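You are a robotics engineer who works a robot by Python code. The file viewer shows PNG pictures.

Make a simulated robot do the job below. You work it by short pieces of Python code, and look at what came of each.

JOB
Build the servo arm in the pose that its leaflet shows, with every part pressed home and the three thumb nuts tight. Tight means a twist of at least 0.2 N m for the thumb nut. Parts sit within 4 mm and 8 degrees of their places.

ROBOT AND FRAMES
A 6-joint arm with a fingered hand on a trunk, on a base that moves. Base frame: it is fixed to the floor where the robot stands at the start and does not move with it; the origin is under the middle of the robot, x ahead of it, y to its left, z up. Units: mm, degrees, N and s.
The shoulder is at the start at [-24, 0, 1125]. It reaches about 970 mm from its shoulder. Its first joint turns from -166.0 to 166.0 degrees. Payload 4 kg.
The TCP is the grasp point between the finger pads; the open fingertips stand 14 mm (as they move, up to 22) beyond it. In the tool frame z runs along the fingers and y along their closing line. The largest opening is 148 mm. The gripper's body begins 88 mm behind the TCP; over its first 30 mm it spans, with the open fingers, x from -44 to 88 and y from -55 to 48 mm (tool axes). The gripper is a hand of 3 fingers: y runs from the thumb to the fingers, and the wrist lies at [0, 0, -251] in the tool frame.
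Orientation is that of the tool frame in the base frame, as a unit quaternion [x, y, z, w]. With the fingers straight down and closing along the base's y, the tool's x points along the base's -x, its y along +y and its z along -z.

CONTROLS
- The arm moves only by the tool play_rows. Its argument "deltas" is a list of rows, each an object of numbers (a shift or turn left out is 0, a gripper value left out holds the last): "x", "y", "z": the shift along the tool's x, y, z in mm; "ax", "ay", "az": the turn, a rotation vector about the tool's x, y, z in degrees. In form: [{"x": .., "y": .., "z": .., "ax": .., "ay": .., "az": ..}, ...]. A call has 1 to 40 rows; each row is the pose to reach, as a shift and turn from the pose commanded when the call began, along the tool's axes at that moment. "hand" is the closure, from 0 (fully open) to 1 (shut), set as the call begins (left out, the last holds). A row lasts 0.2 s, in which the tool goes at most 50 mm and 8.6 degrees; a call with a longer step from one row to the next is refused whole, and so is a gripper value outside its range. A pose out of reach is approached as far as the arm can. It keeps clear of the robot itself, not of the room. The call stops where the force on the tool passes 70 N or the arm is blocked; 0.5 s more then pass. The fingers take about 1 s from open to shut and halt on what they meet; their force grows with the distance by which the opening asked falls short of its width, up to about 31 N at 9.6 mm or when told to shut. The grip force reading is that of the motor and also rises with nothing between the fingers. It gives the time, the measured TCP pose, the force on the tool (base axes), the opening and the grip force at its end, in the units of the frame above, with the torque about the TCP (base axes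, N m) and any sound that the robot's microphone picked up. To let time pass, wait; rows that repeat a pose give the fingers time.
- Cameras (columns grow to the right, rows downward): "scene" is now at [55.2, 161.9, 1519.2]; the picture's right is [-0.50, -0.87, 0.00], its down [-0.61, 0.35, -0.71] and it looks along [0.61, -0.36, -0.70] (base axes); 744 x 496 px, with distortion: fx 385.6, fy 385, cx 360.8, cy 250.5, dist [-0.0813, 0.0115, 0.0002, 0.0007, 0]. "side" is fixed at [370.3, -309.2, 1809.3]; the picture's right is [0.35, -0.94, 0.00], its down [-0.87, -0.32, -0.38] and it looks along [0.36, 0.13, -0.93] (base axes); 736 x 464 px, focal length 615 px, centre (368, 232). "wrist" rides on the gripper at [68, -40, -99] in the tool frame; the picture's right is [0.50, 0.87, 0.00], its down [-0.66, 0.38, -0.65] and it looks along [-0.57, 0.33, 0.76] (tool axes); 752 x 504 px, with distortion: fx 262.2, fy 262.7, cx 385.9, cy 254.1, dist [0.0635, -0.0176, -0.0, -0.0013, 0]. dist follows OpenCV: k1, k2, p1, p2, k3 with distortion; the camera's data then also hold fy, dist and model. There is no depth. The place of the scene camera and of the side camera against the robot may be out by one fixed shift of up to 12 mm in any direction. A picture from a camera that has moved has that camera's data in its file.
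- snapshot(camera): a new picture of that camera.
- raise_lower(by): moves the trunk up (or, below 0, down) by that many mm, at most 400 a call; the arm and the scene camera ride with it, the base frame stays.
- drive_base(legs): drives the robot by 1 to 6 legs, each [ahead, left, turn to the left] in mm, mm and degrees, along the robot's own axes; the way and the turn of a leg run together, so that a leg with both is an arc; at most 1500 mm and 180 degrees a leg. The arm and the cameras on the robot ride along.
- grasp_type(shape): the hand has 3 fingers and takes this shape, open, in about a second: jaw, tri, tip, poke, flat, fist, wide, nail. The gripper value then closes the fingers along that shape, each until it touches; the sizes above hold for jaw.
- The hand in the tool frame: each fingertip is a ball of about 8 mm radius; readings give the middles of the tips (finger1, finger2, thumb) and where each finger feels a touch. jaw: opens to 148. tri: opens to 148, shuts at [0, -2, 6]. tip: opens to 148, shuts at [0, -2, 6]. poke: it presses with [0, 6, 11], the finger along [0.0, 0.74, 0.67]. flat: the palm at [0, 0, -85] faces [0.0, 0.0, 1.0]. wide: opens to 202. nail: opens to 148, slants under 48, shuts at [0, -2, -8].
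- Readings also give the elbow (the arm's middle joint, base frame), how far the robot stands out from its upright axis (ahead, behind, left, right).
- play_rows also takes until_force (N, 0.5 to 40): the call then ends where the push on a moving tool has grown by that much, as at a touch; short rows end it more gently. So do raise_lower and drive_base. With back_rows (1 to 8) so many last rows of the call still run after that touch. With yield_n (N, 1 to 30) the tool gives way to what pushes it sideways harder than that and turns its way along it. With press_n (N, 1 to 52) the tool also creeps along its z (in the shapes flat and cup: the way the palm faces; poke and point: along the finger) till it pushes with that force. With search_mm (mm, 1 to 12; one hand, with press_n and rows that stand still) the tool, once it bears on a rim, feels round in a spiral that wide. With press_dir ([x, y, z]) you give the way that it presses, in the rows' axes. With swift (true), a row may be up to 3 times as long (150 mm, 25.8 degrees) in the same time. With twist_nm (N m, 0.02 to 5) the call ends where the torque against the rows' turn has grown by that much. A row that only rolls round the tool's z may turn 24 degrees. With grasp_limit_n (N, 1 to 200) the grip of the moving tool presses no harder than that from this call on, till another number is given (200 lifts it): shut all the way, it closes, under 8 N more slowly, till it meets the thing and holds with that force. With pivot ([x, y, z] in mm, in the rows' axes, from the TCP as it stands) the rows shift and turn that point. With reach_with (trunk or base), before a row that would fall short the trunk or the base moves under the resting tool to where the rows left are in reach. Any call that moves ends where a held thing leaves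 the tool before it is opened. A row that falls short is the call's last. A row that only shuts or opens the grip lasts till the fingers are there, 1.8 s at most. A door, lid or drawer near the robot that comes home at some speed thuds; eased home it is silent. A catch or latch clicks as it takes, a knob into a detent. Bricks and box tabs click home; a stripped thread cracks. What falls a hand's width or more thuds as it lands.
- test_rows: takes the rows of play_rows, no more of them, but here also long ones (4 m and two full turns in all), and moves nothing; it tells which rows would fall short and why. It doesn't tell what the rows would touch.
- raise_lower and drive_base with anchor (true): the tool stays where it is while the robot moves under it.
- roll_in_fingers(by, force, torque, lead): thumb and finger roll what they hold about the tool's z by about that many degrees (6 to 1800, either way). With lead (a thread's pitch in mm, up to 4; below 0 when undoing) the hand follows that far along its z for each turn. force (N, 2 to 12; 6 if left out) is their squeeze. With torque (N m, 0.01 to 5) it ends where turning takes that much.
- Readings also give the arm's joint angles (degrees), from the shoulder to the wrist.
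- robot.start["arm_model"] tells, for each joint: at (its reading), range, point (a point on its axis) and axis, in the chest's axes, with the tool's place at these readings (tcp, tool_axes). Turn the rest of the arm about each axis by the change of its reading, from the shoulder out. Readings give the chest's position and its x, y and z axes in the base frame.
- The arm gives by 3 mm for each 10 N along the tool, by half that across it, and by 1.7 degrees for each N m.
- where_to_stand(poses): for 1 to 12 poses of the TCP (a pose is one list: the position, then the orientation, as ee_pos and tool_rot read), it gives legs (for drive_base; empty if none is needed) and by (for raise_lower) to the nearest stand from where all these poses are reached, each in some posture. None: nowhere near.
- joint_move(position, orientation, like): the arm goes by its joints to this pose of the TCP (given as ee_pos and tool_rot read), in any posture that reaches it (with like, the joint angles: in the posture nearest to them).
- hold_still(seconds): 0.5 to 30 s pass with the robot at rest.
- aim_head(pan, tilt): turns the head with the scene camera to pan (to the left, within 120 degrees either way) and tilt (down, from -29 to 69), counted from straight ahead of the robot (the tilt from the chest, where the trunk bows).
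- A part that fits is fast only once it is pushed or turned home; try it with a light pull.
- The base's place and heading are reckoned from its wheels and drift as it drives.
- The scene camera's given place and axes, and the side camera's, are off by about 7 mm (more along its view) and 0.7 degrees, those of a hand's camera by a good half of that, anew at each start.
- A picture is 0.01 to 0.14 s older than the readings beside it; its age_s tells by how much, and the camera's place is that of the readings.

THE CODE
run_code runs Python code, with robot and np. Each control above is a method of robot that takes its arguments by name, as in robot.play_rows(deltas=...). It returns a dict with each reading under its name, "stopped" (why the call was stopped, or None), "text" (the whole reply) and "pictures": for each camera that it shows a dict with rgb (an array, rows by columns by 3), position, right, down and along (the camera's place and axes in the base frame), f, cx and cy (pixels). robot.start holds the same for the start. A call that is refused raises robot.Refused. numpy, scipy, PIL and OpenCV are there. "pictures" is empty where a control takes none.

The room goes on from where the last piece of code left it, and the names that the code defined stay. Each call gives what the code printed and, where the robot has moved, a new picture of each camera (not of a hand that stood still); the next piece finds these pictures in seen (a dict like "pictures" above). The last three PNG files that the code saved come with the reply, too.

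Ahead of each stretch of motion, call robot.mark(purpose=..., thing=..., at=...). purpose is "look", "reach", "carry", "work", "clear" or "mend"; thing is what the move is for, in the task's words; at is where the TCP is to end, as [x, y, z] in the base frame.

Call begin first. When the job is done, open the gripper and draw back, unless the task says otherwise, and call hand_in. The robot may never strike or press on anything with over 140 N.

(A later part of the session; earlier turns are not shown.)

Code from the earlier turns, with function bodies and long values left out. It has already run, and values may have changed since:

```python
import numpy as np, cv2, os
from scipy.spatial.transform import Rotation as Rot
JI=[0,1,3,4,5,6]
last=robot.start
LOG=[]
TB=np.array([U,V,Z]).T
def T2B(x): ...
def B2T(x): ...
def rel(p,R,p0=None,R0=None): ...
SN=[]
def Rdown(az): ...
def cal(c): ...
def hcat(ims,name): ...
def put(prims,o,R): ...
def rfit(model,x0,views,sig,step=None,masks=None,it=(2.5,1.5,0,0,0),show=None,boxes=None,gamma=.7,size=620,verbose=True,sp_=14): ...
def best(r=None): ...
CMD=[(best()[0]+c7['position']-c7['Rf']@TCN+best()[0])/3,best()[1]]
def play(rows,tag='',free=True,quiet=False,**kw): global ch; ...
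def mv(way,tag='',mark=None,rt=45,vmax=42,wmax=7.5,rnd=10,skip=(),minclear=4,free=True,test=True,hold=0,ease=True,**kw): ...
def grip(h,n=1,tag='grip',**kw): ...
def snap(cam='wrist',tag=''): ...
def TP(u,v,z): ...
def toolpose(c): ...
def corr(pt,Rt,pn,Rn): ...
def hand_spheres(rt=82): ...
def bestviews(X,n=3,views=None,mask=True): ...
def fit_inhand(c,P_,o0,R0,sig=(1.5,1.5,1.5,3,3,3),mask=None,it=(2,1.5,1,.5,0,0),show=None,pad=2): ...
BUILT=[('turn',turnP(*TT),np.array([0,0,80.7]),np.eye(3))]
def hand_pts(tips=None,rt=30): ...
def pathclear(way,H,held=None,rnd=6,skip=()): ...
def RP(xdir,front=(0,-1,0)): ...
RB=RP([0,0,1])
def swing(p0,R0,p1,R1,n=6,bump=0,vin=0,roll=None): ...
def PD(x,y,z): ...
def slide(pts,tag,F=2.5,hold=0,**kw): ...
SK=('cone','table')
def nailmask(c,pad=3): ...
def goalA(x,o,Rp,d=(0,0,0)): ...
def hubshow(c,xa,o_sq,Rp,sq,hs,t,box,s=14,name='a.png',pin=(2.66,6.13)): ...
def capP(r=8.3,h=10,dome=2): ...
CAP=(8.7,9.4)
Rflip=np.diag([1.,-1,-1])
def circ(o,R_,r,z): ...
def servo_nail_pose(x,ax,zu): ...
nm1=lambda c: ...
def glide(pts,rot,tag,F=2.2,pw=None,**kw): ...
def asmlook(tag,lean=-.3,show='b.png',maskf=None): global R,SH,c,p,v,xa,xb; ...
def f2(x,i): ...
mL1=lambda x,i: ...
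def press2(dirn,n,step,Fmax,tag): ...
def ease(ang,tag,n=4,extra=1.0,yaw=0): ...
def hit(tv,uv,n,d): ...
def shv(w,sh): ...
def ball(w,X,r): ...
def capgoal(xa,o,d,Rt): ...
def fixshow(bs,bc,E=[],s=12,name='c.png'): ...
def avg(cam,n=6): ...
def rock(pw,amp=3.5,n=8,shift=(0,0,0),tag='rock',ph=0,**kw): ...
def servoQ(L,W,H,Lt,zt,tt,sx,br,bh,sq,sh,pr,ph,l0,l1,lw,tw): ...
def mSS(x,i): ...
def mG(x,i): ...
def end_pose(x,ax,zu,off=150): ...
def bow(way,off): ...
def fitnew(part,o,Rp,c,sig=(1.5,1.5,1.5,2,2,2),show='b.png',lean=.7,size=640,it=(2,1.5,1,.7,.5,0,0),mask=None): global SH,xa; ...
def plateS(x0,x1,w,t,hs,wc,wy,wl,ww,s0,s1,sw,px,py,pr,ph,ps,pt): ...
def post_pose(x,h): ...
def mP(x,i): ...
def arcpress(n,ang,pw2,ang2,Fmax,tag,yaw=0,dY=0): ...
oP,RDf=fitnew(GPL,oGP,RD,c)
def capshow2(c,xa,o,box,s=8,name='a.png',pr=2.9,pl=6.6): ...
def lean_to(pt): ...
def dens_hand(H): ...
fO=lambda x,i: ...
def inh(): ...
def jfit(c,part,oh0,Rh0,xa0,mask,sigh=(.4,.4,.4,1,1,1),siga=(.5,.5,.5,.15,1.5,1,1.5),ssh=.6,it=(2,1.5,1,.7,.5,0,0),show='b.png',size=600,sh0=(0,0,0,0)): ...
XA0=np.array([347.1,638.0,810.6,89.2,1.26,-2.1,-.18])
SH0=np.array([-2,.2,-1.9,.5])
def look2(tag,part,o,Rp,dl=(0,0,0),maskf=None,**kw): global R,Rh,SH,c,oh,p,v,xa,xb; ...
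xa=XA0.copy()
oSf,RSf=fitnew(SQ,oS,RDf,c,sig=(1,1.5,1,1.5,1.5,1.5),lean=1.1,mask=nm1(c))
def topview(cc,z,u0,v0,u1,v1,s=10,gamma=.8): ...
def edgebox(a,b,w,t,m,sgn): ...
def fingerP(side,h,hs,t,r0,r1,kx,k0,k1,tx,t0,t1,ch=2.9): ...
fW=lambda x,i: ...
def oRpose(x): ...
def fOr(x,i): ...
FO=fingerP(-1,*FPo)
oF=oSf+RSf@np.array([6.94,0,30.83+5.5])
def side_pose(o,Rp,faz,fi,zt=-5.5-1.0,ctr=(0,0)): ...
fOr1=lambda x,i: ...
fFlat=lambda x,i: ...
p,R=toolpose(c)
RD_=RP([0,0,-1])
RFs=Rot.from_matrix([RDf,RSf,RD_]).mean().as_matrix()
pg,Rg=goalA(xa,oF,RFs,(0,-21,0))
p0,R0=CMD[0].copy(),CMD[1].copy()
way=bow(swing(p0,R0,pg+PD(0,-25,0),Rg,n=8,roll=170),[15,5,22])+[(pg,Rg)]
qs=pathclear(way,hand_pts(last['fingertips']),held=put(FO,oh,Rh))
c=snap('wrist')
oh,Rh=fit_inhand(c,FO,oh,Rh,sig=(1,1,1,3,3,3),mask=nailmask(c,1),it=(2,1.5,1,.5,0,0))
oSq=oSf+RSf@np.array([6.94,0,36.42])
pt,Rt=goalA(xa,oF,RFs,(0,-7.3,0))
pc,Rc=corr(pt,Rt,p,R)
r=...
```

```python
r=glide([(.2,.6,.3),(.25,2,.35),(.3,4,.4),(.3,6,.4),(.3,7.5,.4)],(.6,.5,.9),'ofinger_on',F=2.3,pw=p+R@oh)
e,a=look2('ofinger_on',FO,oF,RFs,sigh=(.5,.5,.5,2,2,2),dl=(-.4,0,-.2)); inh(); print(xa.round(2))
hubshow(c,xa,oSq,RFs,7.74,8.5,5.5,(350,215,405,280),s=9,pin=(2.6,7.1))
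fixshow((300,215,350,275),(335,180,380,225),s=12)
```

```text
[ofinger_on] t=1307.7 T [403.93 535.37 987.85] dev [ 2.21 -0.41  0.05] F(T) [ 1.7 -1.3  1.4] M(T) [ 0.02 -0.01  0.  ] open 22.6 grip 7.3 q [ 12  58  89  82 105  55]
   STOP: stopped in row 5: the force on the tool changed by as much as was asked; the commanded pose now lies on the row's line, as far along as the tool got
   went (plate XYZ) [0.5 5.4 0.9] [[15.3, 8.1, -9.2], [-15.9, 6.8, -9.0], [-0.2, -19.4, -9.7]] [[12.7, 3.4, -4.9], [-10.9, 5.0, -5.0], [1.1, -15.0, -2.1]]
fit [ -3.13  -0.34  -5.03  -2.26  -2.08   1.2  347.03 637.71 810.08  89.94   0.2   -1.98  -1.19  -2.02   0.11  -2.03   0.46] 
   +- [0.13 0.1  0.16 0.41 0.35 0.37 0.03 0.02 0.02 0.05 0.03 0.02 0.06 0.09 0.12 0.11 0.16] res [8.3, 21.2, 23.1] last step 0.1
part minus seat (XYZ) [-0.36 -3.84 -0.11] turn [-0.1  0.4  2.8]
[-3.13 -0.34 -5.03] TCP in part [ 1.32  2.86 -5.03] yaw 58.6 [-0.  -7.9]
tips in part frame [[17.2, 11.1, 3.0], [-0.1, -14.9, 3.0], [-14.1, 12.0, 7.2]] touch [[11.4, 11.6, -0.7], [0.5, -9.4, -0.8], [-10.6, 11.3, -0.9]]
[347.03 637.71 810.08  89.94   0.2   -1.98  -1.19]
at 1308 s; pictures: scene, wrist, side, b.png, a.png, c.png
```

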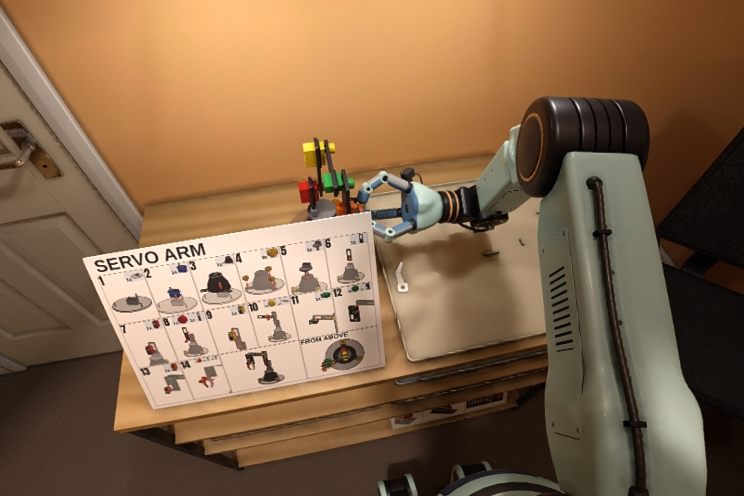

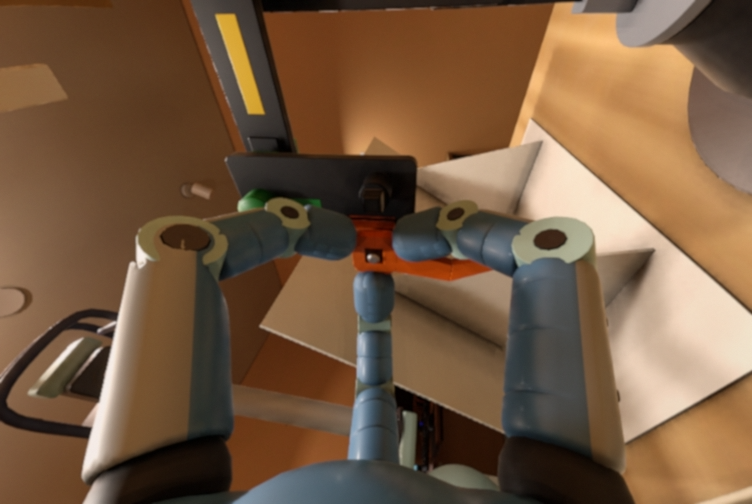

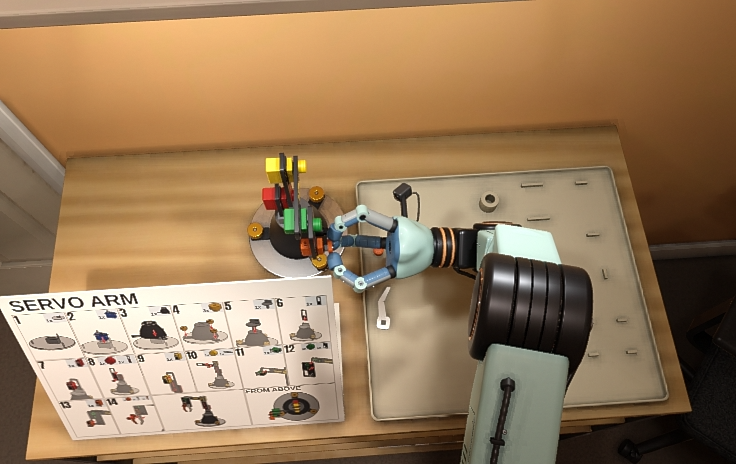

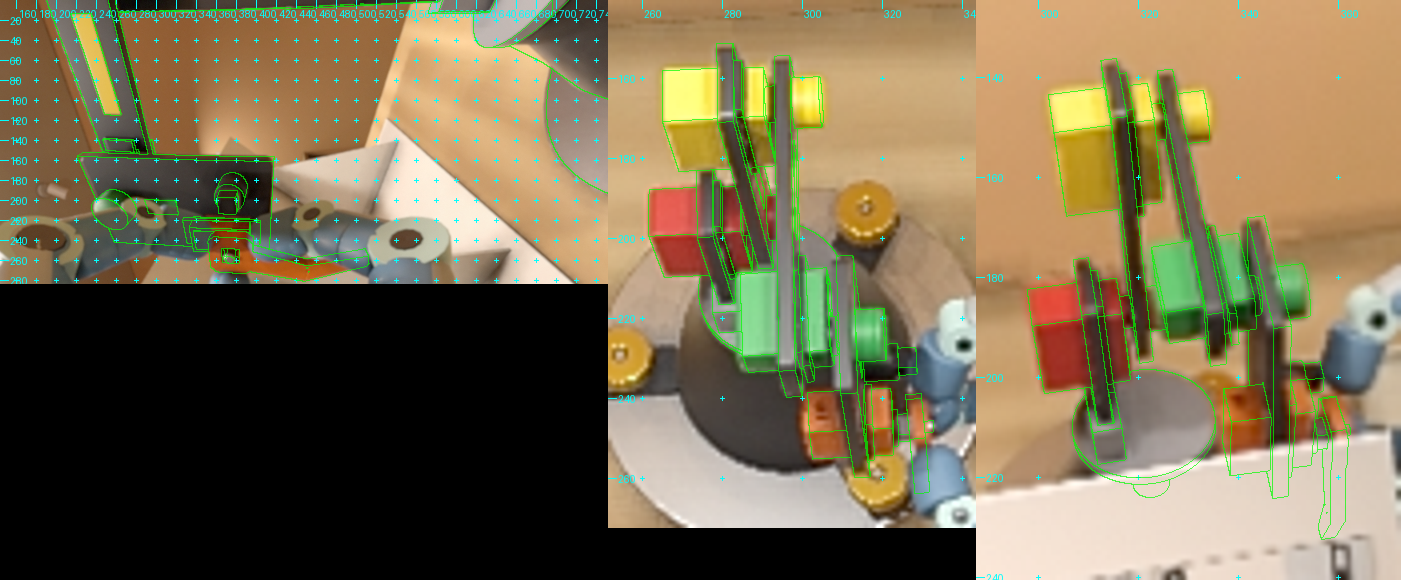

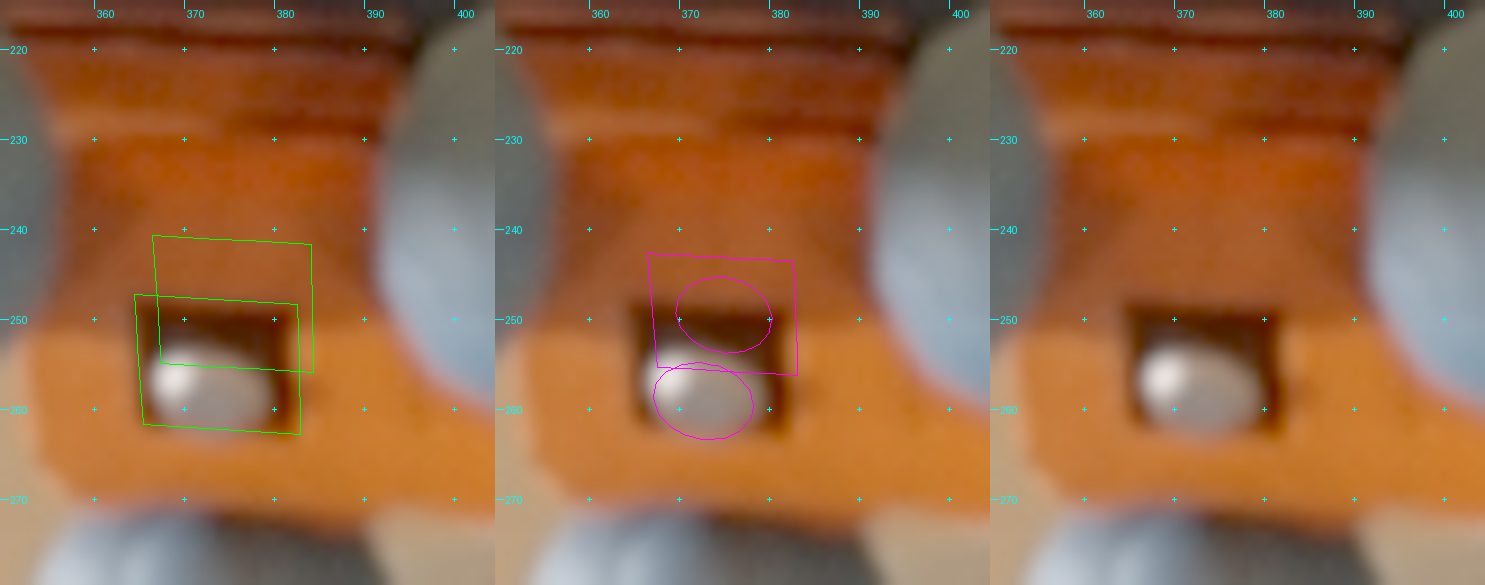

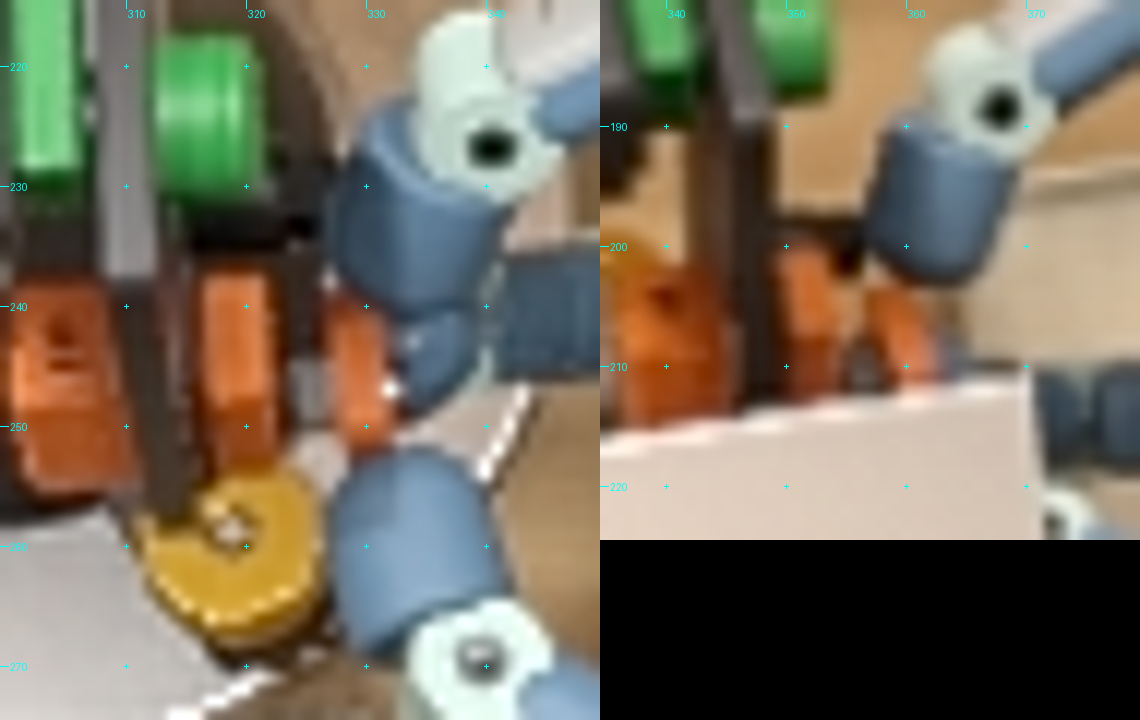

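```python
r=glide([(-.7,.3,.6),(-1.2,1.2,1.0),(-1.6,2.6,1.4),(-1.9,4.2,1.7),(-2.1,5.8,1.9)],(-1.0,-.3,-2.2),'ofinger_on2',F=2.3,pw=p+R@oh)
e,a=look2('ofinger_on2',FO,oF,RFs,sigh=(.5,.5,.5,2,2,2),dl=(-.6,0,-.2)); inh(); print(xa.round(2))
hubshow(c,xa,oSq,RFs,7.74,8.5,5.5,(350,215,405,280),s=9,pin=(2.6,7.1))
fixshow((295,215,345,275),(330,180,375,225),s=12)
```

```text
[ofinger_on2] t=1309.2 T [397.51 534.85 990.  ] dev [-0.26  1.18  0.5 ] F(T) [ 0.7 -1.   0.3] M(T) [-0.05 -0.03 -0.01] open 22.2 grip 6.7 q [ 12  56  92  83 103  54]
   went (plate XYZ) [-0.5  6.4  2.2] [[15.3, 8.1, -9.2], [-16.3, 8.7, -8.9], [-0.2, -19.4, -9.7]] [[12.9, 3.0, -3.6], [-10.5, 4.1, -4.8], [2.1, -13.6, -2.3]]
fit [ -2.59  -0.43  -4.37  -0.61   2.51  -3.97 347.1  637.95 810.29  90.09  -0.63  -1.8   -1.82  -1.76   0.23  -1.69   0.62] 
   +- [0.13 0.12 0.18 0.42 0.29 0.38 0.03 0.02 0.02 0.06 0.02 0.02 0.06 0.09 0.12 0.11 0.16] res [8.4, 21.3, 23.0] last step 0.13
part minus seat (XYZ) [-0.66  0.79  0.5 ] turn [-2.5 -3.6 -1. ]
[-2.59 -0.43 -4.37] TCP in part [ 1.16  2.06 -4.52] yaw 54.8 [-3.1 -8.4]
tips in part frame [[17.8, 9.6, 2.6], [0.2, -16.6, 3.9], [-13.2, 12.6, 7.9]] touch [[11.5, 10.8, -2.1], [-0.8, -9.1, 0.2], [-8.3, 11.4, -0.4]]
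[347.1  637.95 810.29  90.09  -0.63  -1.8   -1.82]
at 1309 s; pictures: scene, wrist, side, b.png, a.png, c.png
```

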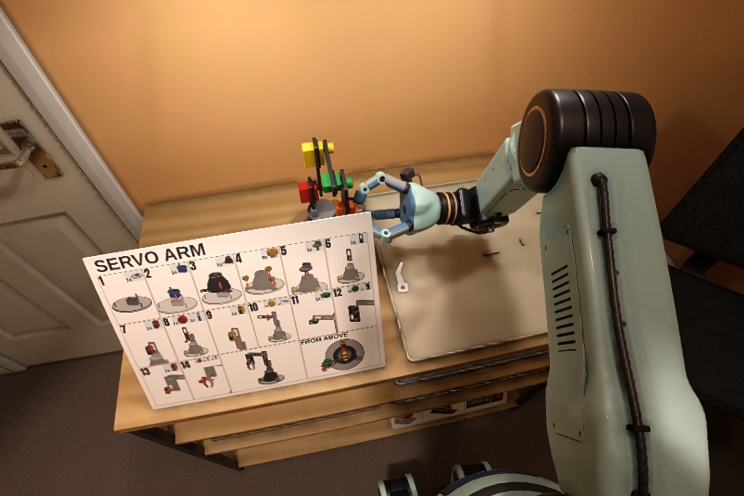

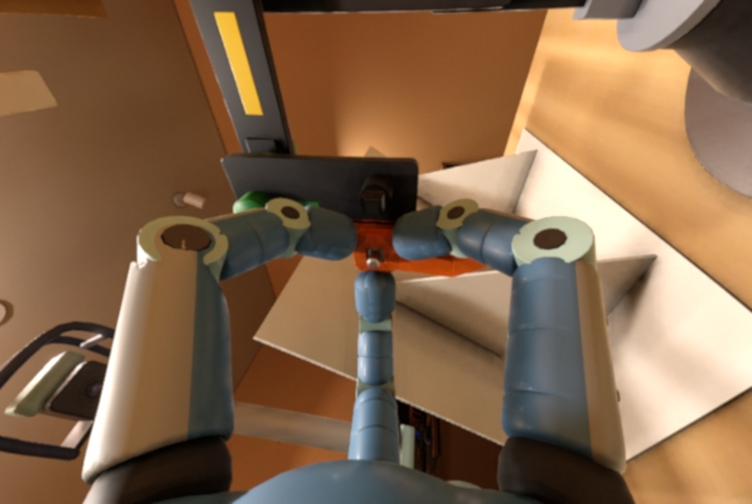

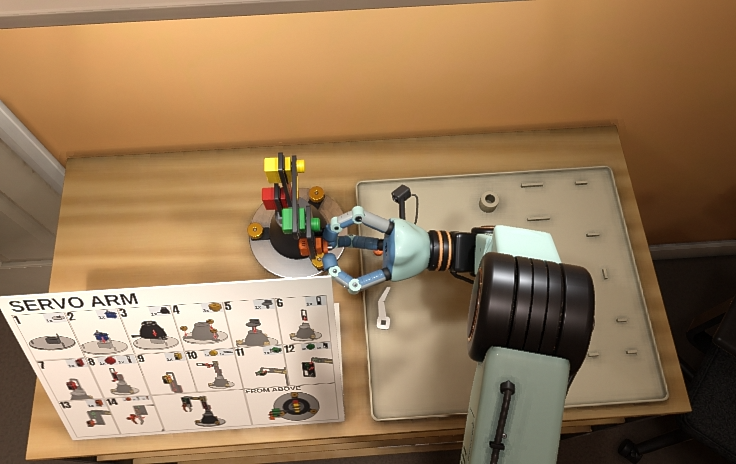

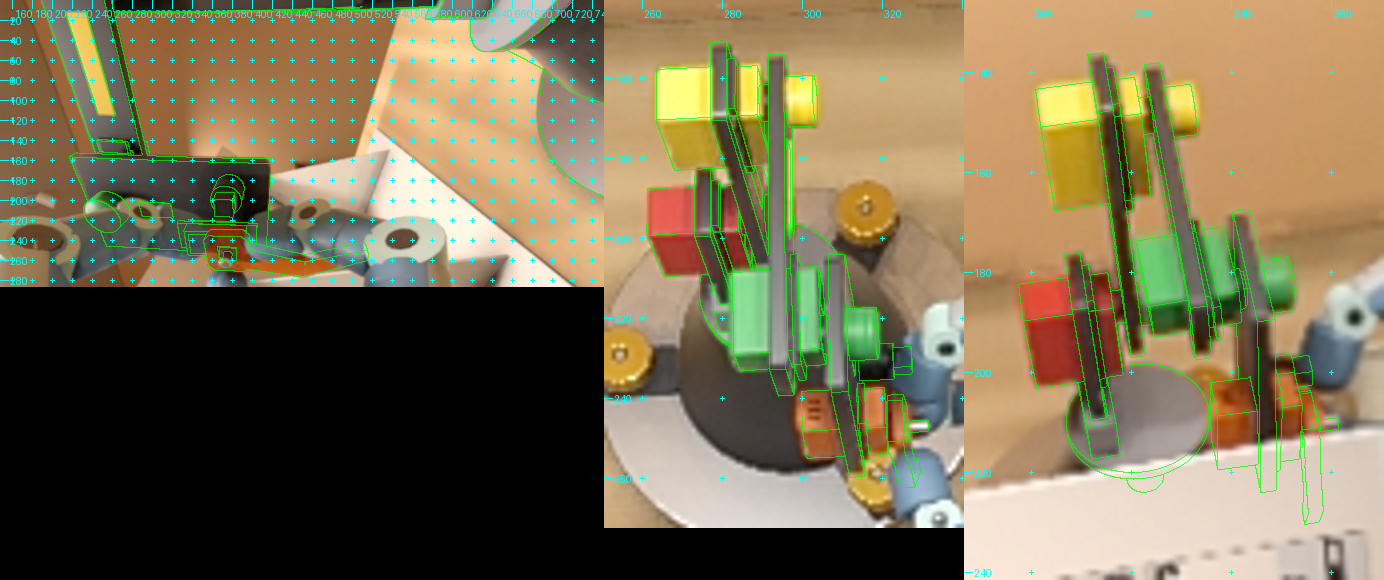

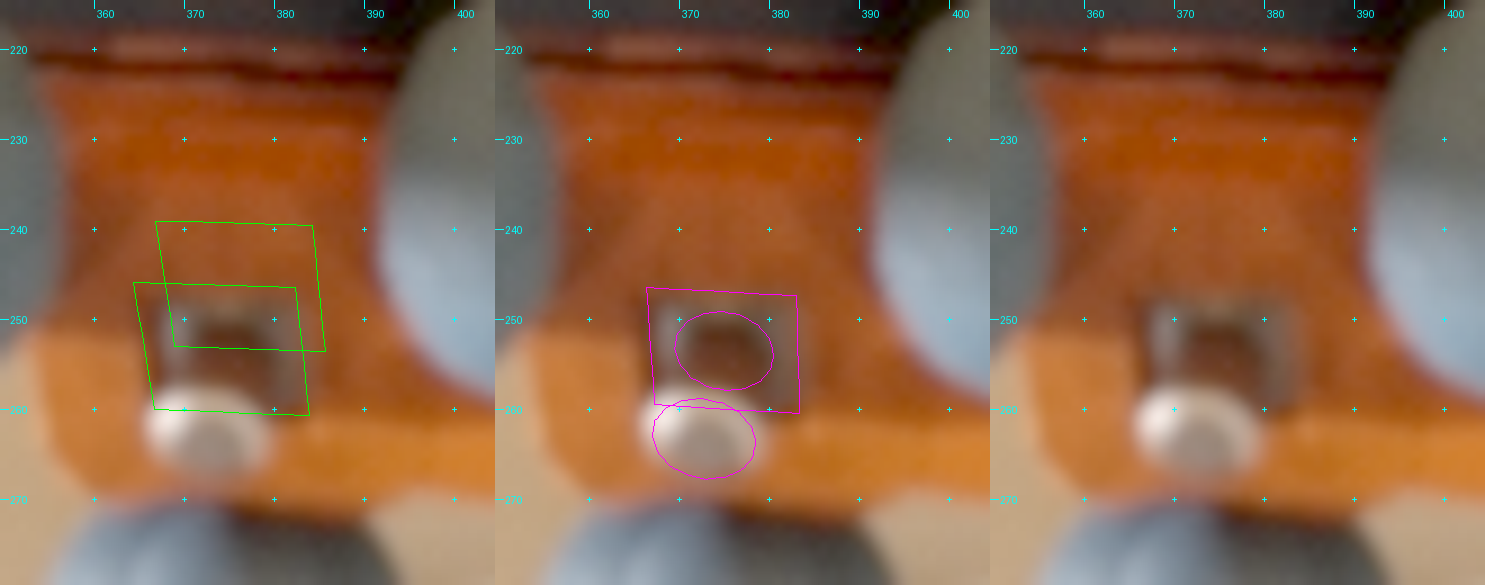

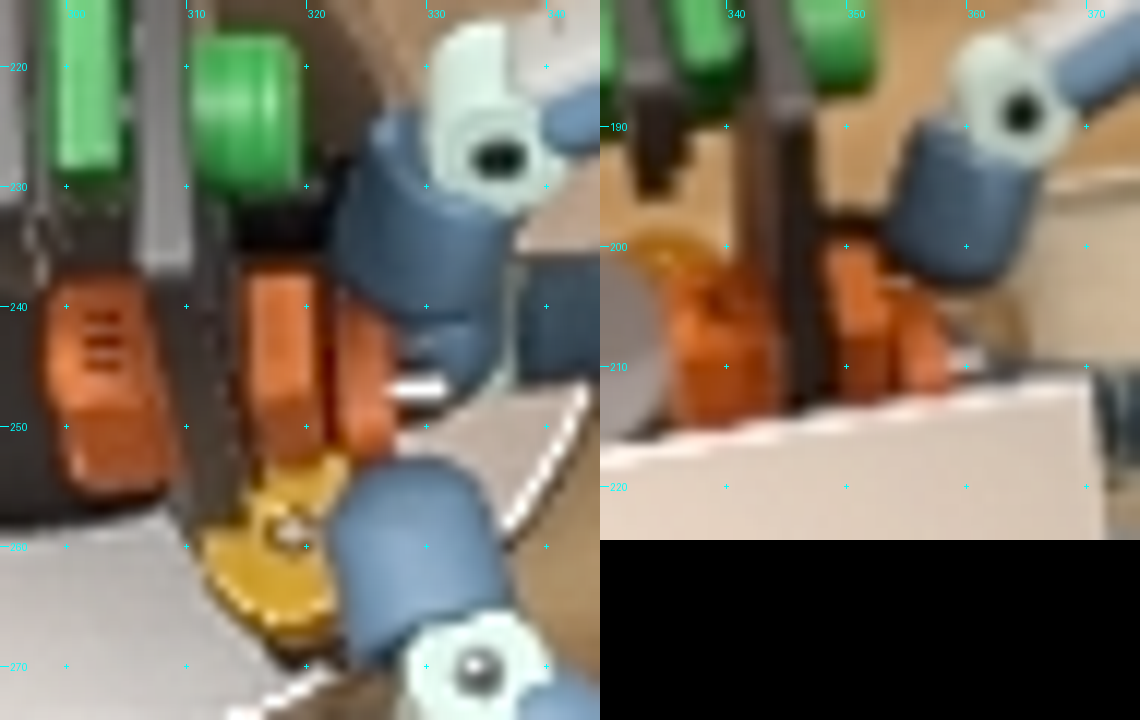

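```python
robot.mark(purpose='work',thing='orange finger',at=[float(x) for x in best()[0]+PD(0,5,1)])
d_=PD(-.25,1,.3); r=press2(d_/np.linalg.norm(d_),8,1.3,4.2,'ofinger_press')
print(r['fingertips'],r.get('touch'))
e,a=look2('ofinger_press',FO,oF,RFs,sigh=(.5,.5,.5,2,2,2),dl=(-1.2,-.3,-.2)); inh(); print(xa.round(2))
hubshow(c,xa,oSq,RFs,7.74,8.5,5.5,(350,215,405,280),s=9,pin=(2.6,7.1))
```

```text
went 0.9 F 0.6 [0.8 0.2 0.7] [0.8 0.2 0.7]  
went 1.5 F 1.3 [ 1.9 -1.2  0.7] [ 1.9 -1.2  0.7]  
went 3.1 F 1.9 [ 2.5 -0.6  1. ] [ 2.5 -0.6  1. ] snap 
[[15.8, 6.9, -9.0], [-15.9, 7.0, -9.0], [0.0, -19.1, -7.8]] [[12.7, 2.8, -3.1], [-10.8, 4.6, -5.2], [0.3, -14.2, -1.8]]
fit [ -2.42  -0.56  -4.65   0.76   1.18   1.33 347.28 637.83 810.33  90.17  -1.76  -2.06  -2.47  -1.76   0.29  -1.9    0.71] 
   +- [0.14 0.12 0.18 0.45 0.41 0.43 0.03 0.02 0.02 0.05 0.03 0.02 0.06 0.09 0.13 0.11 0.15] res [8.7, 21.8, 22.6] last step 0.4
part minus seat (XYZ) [-0.68  0.63  0.1 ] turn [-1.3 -1.8 -1.7]
[-2.42 -0.56 -4.65] TCP in part [ 1.08  1.78 -4.84] yaw 56.4 [-4.1 -7.7]
tips in part frame [[16.8, 11.0, 2.0], [-0.5, -15.5, 4.2], [-13.5, 12.2, 5.4]] touch [[10.8, 10.8, -3.1], [-0.3, -9.8, 0.4], [-10.2, 9.8, -1.2]]
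[347.28 637.83 810.33  90.17  -1.76  -2.06  -2.47]
at 1311 s; pictures: scene, wrist, side, b.png, a.png
```

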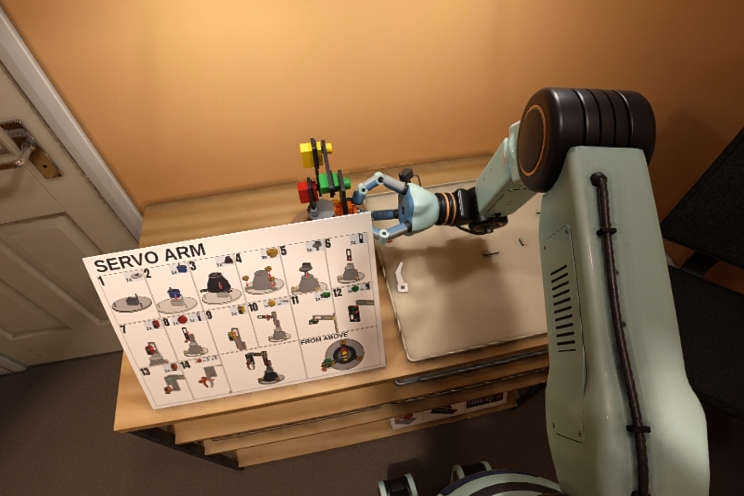

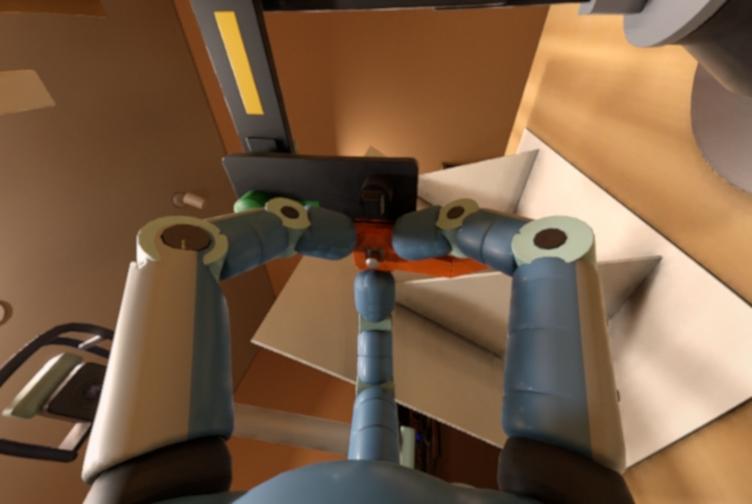

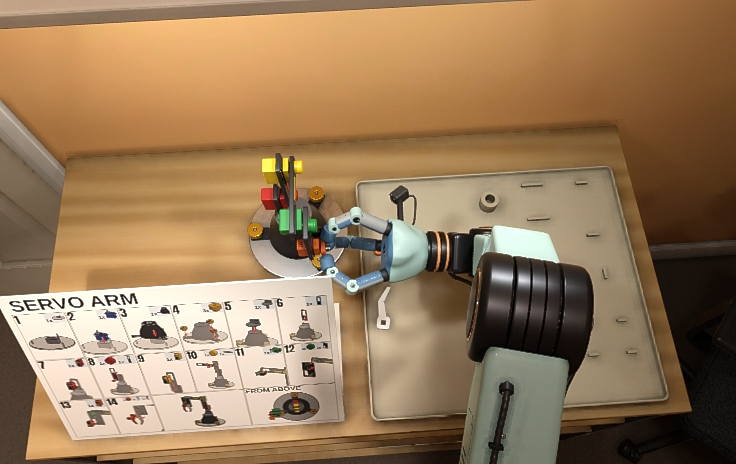

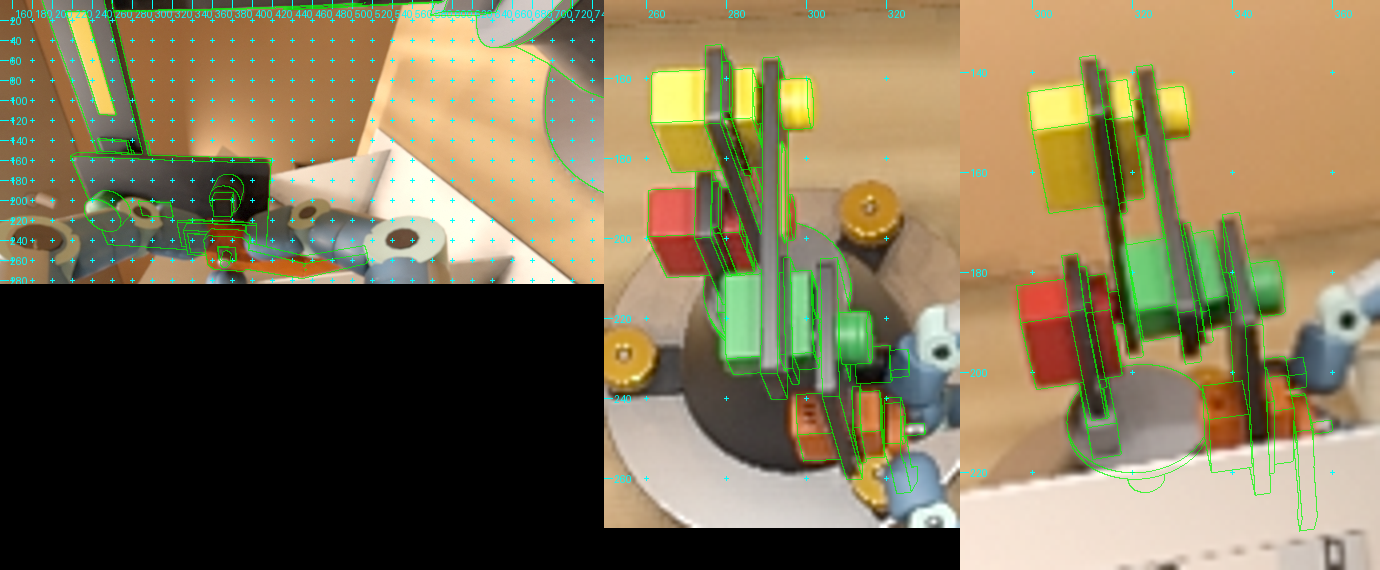

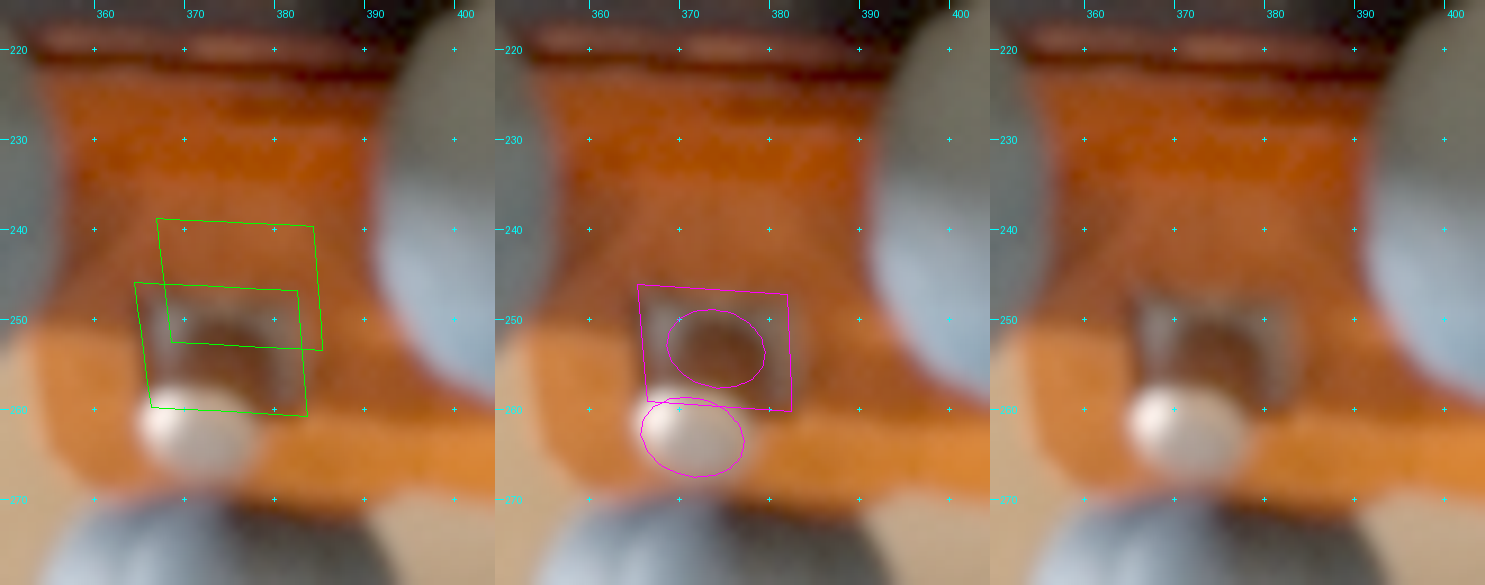

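```python
robot.mark(purpose='clear',thing='orange finger',at=[float(x) for x in best()[0]+PD(0,-46,0)])
r=ease(2.7,'ofinger_ease',n=4,extra=0.8,yaw=1.2)
r=grip(.80,1,'ofinger_release')
r=slide([(0,-2,0),(0,-8,0),(0,-18,0),(0,-30,0),(0,-38,0)],'ofinger_off',F=0)
c=snap('wrist','ofinger_off'); xa=XA0.copy(); xa[3]=89.5; SH=SH0.copy()
oFf,RFf=fitnew(FO,oF,RFs,c,sig=(1,1,1,2,2,2),lean=1.1,mask=nm1(c))
print(xa.round(2),SH.round(2))
```

```text
[ofinger_ease] t=1312.0 T [401.66 534.44 987.12] dev [ 0.37  0.27 -0.35] F(T) [ 1.1 -1.   1.3] M(T) [ 0.02 -0.02 -0.01] open 21.7 grip 7.1 q [ 12  59  89  83 106  54]
[ofinger_release] t=1312.9 T [400.87 534.47 987.6 ] dev [-0.43  0.31  0.13] F(T) [-0.7  0.3 -0.2] M(T) [ 0.01 -0.   -0.01] open 28.3 grip 0.1 q [ 12  59  90  84 106  54]
   meanF(T) [ 0.03 -0.17  0.35]
   tips [[19.5, 10.2, -9.4], [-19.1, 11.0, -8.4], [0.4, -22.7, -8.1]] touch None
[ofinger_off] t=1314.4 T [438.39 534.73 987.19] dev [-0.9   0.45 -0.27] F(T) [ 1.2 -0.5  0.5] M(T) [ 0.02 -0.03  0.  ] open 29.4 grip 0.1 q [ 16  60  87  81 108  55]
   went (plate XYZ) [  0.1 -37.5  -0.4]
fit [-99.42 -61.04 182.67   0.4   -1.58   1.18 347.18 637.73 810.37  89.6    1.02  -2.15  -0.68  -1.39   0.28  -1.18   0.59] 
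   +- [0.12 0.14 0.06 0.51 0.33 0.48 0.03 0.02 0.02 0.05 0.02 0.02 0.06 0.08 0.11 0.1  0.15] res [8.7, 20.5, 21.7] last step 0.25
seat [-99.42 -61.04 182.67] nominal [-99.69 -59.85 182.6 ] turn [ 0.4 -1.6  1.2]
[347.18 637.73 810.37  89.6    1.02  -2.15  -0.68] [-1.39  0.28 -1.18  0.59]
at 1314 s; pictures: scene, wrist, side, b.png
```

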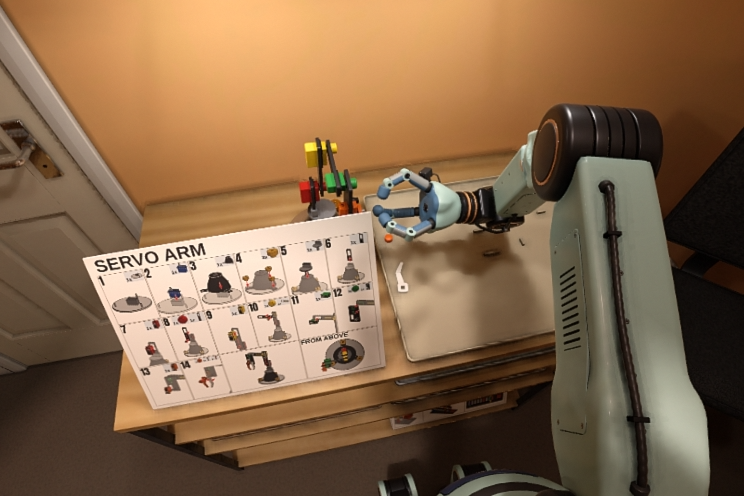

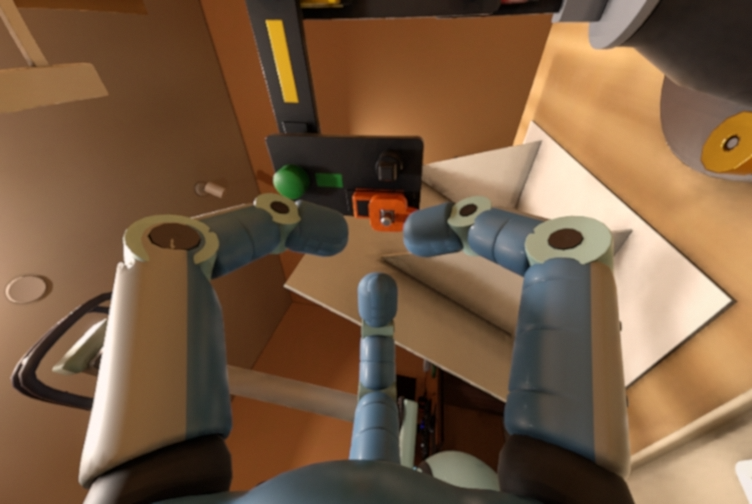

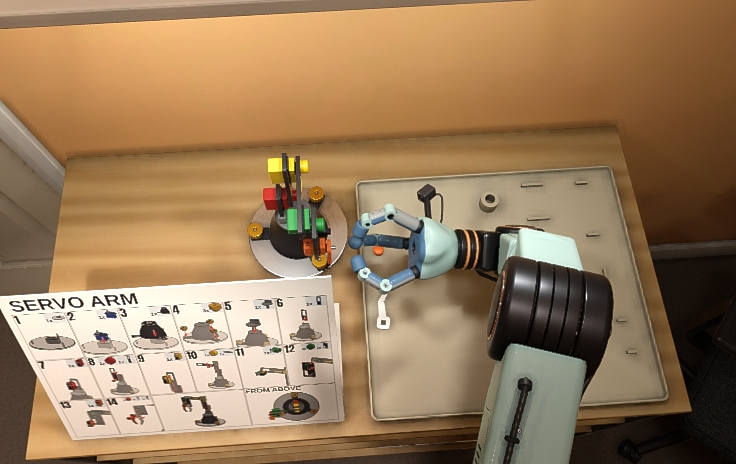

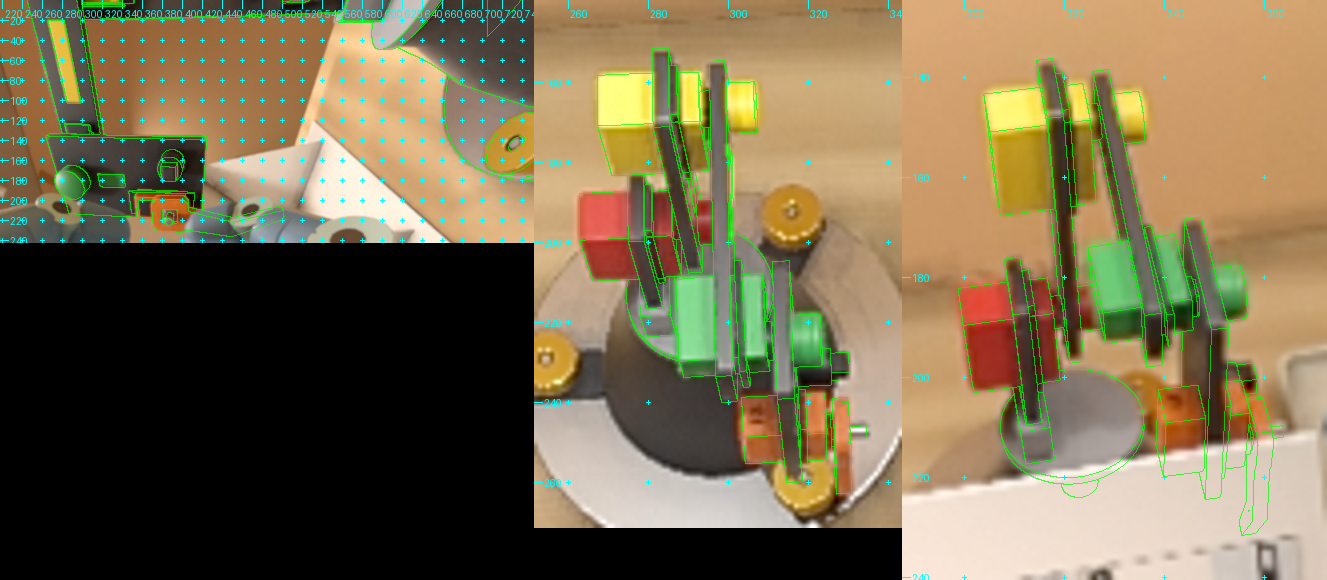

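```python
BUILT.append(('ofinger',FO,oF+[0.1,-.5,0],RFs))
for i in range(666,695):
    r_=LOG[i]; print(i,r_['tag'],r_['time_s'],B2T(r_['ee_pos']).round(1),B2T(r_['wrist_force']).round(1),r_['opening'],np.round(r_['joint angles'])[-1],r_.get('touch'),r_.get('heard',''))
print(RB,Rflip)
ws=[s for s in SN if s['cam']=='wrist' and 'pf' in s]
bv=bestviews(TP(470,594,810),6,ws); print(bv)
hcat([topview(SN[i],814,435,560,505,630,s=7) for i in (484,bv[0][1],bv[2][1])],'a.png')
```

```text
666 plate_ease 1190.1 [387.1 562.5 993.5] [-0.2  0.3 -1.5] 10.5 19.0 [[5.8, 4.0, -7.4], [-5.6, 4.7, -7.1], [-0.2, -6.1, -6.3]] 
667 plate_release 1191.3 [387.2 562.5 993.8] [ 0.8 -0.6  0.2] 24.0 19.0 None 
668 plate_off 1192.6 [428.7 561.3 992.5] [-0.8  0.2 -0.6] 23.8 20.0 None 
669 to_gcap 1195.9 [521.2 384.4 827.9] [ 0.2  0.6 -0.1] 23.8 86.0 None 
670 gcap_down 1197.1 [520.4 383.4 805.3] [ 0.1 -0.3  0. ] 23.8 89.0 None 
671 grip 1198.2 [520.4 383.4 805.4] [ 1.2  0.3 -0.3] 15.0 89.0 [[8.1, 4.8, -8.9], [-7.4, 4.9, -7.8], [0.2, -9.3, -9.0]] 
672 gcap_carry 1201.6 [ 407.5  544.6 1049.2] [-0.2 -0.6 -0.1] 15.0 64.0 [[7.6, 5.3, -9.4], [-7.0, 5.2, -8.0], [0.0, -9.3, -9.2]] 
673 gcap_on 1203.5 [ 393.5  546.5 1048.5] [-0.6 -0.5  0.4] 14.2 63.0 [[7.0, 4.4, -9.2], [-7.4, 5.3, -8.2], [0.4, -9.4, -8.0]] 
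674 gcap_on2 1205.2 [ 388.9  545.  1052.9] [ 0.   0.  -1.3] 15.1 62.0 [[8.3, 5.4, -9.2], [-7.6, 4.9, -8.8], [-0.1, -9.4, -8.5]] 
675 gcap_on3 1206.8 [ 381.6  542.3 1053.5] [ 0.8  1.2 -0.9] 15.2 63.0 [[8.7, 5.9, -9.1], [-7.6, 4.6, -9.3], [-0.3, -8.6, -9.6]] 
676 gcap_press 1207.3 [ 380.7  542.7 1053.1] [ 0.8  0.5 -0.4] 15.2 63.0 [[8.1, 4.8, -9.3], [-6.5, 4.8, -8.4], [-0.2, -9.6, -8.7]] 
677 gcap_press 1207.9 [ 377.1  541.7 1054.5] [ 1.1  0.5 -0.6] 15.2 63.0 [[8.1, 5.0, -9.4], [-7.5, 4.4, -9.0], [0.3, -8.9, -9.6]] 
678 gcap_press 1208.5 [ 378.   543.9 1053.2] [1.8 0.1 0. ] 15.2 63.0 [[9.8, 4.2, -9.4], [-7.4, 4.3, -9.1], [-0.1, -8.8, -9.1]] 
679 gcap_press 1209.4 [ 376.5  542.2 1055.2] [ 1.5  0.8 -0.9] 15.1 63.0 [[8.0, 5.0, -9.4], [-7.0, 5.3, -9.0], [0.8, -9.0, -7.7]] 
680 gcap_press 1210.2 [ 376.6  542.6 1055.1] [ 1.6  0.5 -1.2] 15.2 63.0 [[7.6, 4.9, -9.1], [-8.1, 5.5, -7.4], [0.3, -9.2, -9.5]] 
681 gcap_press 1210.7 [ 375.1  541.8 1054.8] [ 2.6  0.8 -0.9] 15.2 63.0 [[8.6, 4.7, -9.4], [-7.5, 5.0, -7.0], [0.9, -9.4, -8.6]] 
682 gcap_centre 1211.4 [ 374.8  542.3 1054.9] [ 2.6  0.7 -0.2] 15.2 63.0 [[7.9, 4.2, -8.5], [-8.3, 4.5, -5.4], [-0.2, -8.5, -9.3]] 
683 gcap_centre 1211.8 [ 373.6  543.1 1053.9] [3.9 0.7 0.9] 15.2 63.0 [[7.2, 4.0, -8.7], [-9.2, 4.7, -6.4], [0.2, -9.1, -8.6]] 
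684 gcap_centre 1212.6 [ 374.2  543.  1054. ] [ 4.2 -1.1  2. ] 15.2 63.0 [[8.1, 4.0, -8.6], [-9.3, 4.0, -5.9], [0.0, -9.4, -8.9]] 
685 gcap_ease 1213.9 [ 389.7  543.6 1049.2] [ 0.5 -0.9  1.8] 15.6 62.0 [[8.2, 3.7, -9.2], [-8.7, 5.3, -8.4], [0.0, -8.8, -9.1]] 
686 gcap_open 1215.0 [ 389.2  543.8 1048.9] [ 0.5 -0.7 -0.2] 21.0 62.0 None 
687 gcap_back 1216.1 [ 406.6  544.3 1048.7] [ 0.5 -0.3 -1. ] 22.3 62.0 None 
688 gcap_shut 1217.6 [ 406.2  544.2 1048.7] [-1.  -0.7  0.3] 0.0 62.0 None 
689 gcap_top 1219.7 [ 390.5  542.4 1054.3] [2.1 0.  1.4] 0.0 62.0 None 
690 gcap_press 1220.2 [ 389.9  541.  1053.8] [ 2.  -0.3  0. ] 0.0 62.0 None 
691 gcap_press 1220.9 [ 389.   543.2 1053.9] [2.3 0.  0. ] 0.0 62.0 None 
692 gcap_press 1221.7 [ 387.1  541.  1055.2] [2.7 0.5 1. ] 0.0 62.0 None 
693 gcap_press 1222.2 [ 386.8  541.4 1053.5] [2.8 1.  0.1] 0.0 62.0 None 
694 gcap_press 1222.8 [ 386.4  541.  1054.6] [ 3.5  0.7 -0.5] 0.0 62.0 None 
[[ 0. -1.  0.]
 [ 0.  0. -1.]
 [ 1.  0.  0.]] [[ 1.  0.  0.]
 [ 0. -1.  0.]
 [ 0.  0. -1.]]
[(np.float64(216.59652729630213), 94, 207, np.float64(0.94), [537.0, 166.0]), (np.float64(240.28831771584206), 417, 182, np.float64(0.67), [102.0, 155.0]), (np.float64(241.17476967072056), 422, 239, np.float64(0.99), [689.0, 478.0]), (np.float64(241.31824464872568), 415, 166, np.float64(0.59), [52.0, 180.0]), (np.float64(241.85003190174555), 416, 166, np.float64(0.58), [47.0, 181.0]), (np.float64(241.86082514402443), 414, 190, np.float64(0.71), [125.0, 147.0])]
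at 1314 s; pictures: a.png
```

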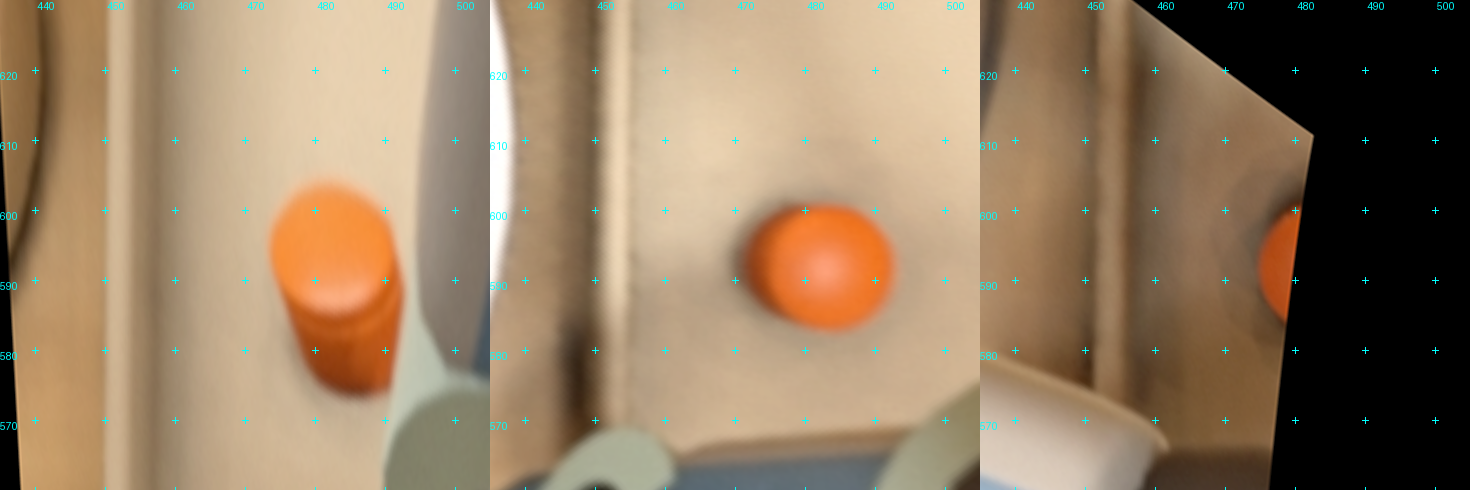

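```python
RC=Rdown(30); pA=TP(487,592.7,829)
way=bow(swing(CMD[0],CMD[1],pA,RC,n=7),[50,0,5])
qs=pathclear(way,hand_spheres(19)); print(np.round(qs[::4])[:,JI])
r=mv(way,'to_ocap',mark=('reach','orange cap'),rt=19,hand=.855,skip=SK+('table',),rnd=8,hold=1)
c=snap('wrist'); v=cal(c); p,R=toolpose(c)
fC=lambda x,i:put(capP(*CAP),TP(x[0],x[1],805.4),TB)
xc=rfit(fC,np.r_[482.8,592.7],[v],[3,3],step=[.25,.25],masks=[nailmask(c,1)],it=(3,2,1.5,1,.5,0,0),show='a.png',size=600)
topview(c,814,435,560,515,650,s=7).save('b.png')
```

```text
tilt 100 roll 28
hand [13, 10, 9, 9, 10, 11, 14, 19, 26, 33, 39, 45, 50, 52, 51, 45, 42, 40, 34]
floor [891, 908, 915, 911, 907, 903, 899, 893, 887, 881, 874, 866, 857, 849, 841, 833, 825, 818, 814]
rows 19 ikerr 0.0 maxdq 9.9 qend [ -5.  47.   0.  84.  -1.  42. 152.] {'leaflet': (66, 15, 0), 'table': (14, 8, 18), 'wall': (147, 31, 18)}
[[ 16.  59.  87.  79. 105.  57.]
 [ 14.  51.  88.  71.  86.  68.]
 [ 11.  46.  89.  58.  68.  83.]
 [  5.  43.  88.  40.  52. 105.]
 [ -2.  45.  86.  11.  42. 138.]]
[to_ocap] t=1317.8 T [487.49 593.01 828.57] dev [ 0.49  0.31 -0.43] F(T) [ 0.6 -0.5  1.3] M(T) [-0.01 -0.03  0.02] open 20.8 grip 0.1 q [ -5  47  84  -1  42 152]
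fit [482.48 592.39] 
   +- [0.12 0.11] res [7.8] last step 0.0
at 1318 s; pictures: scene, wrist, side, a.png, b.png
```

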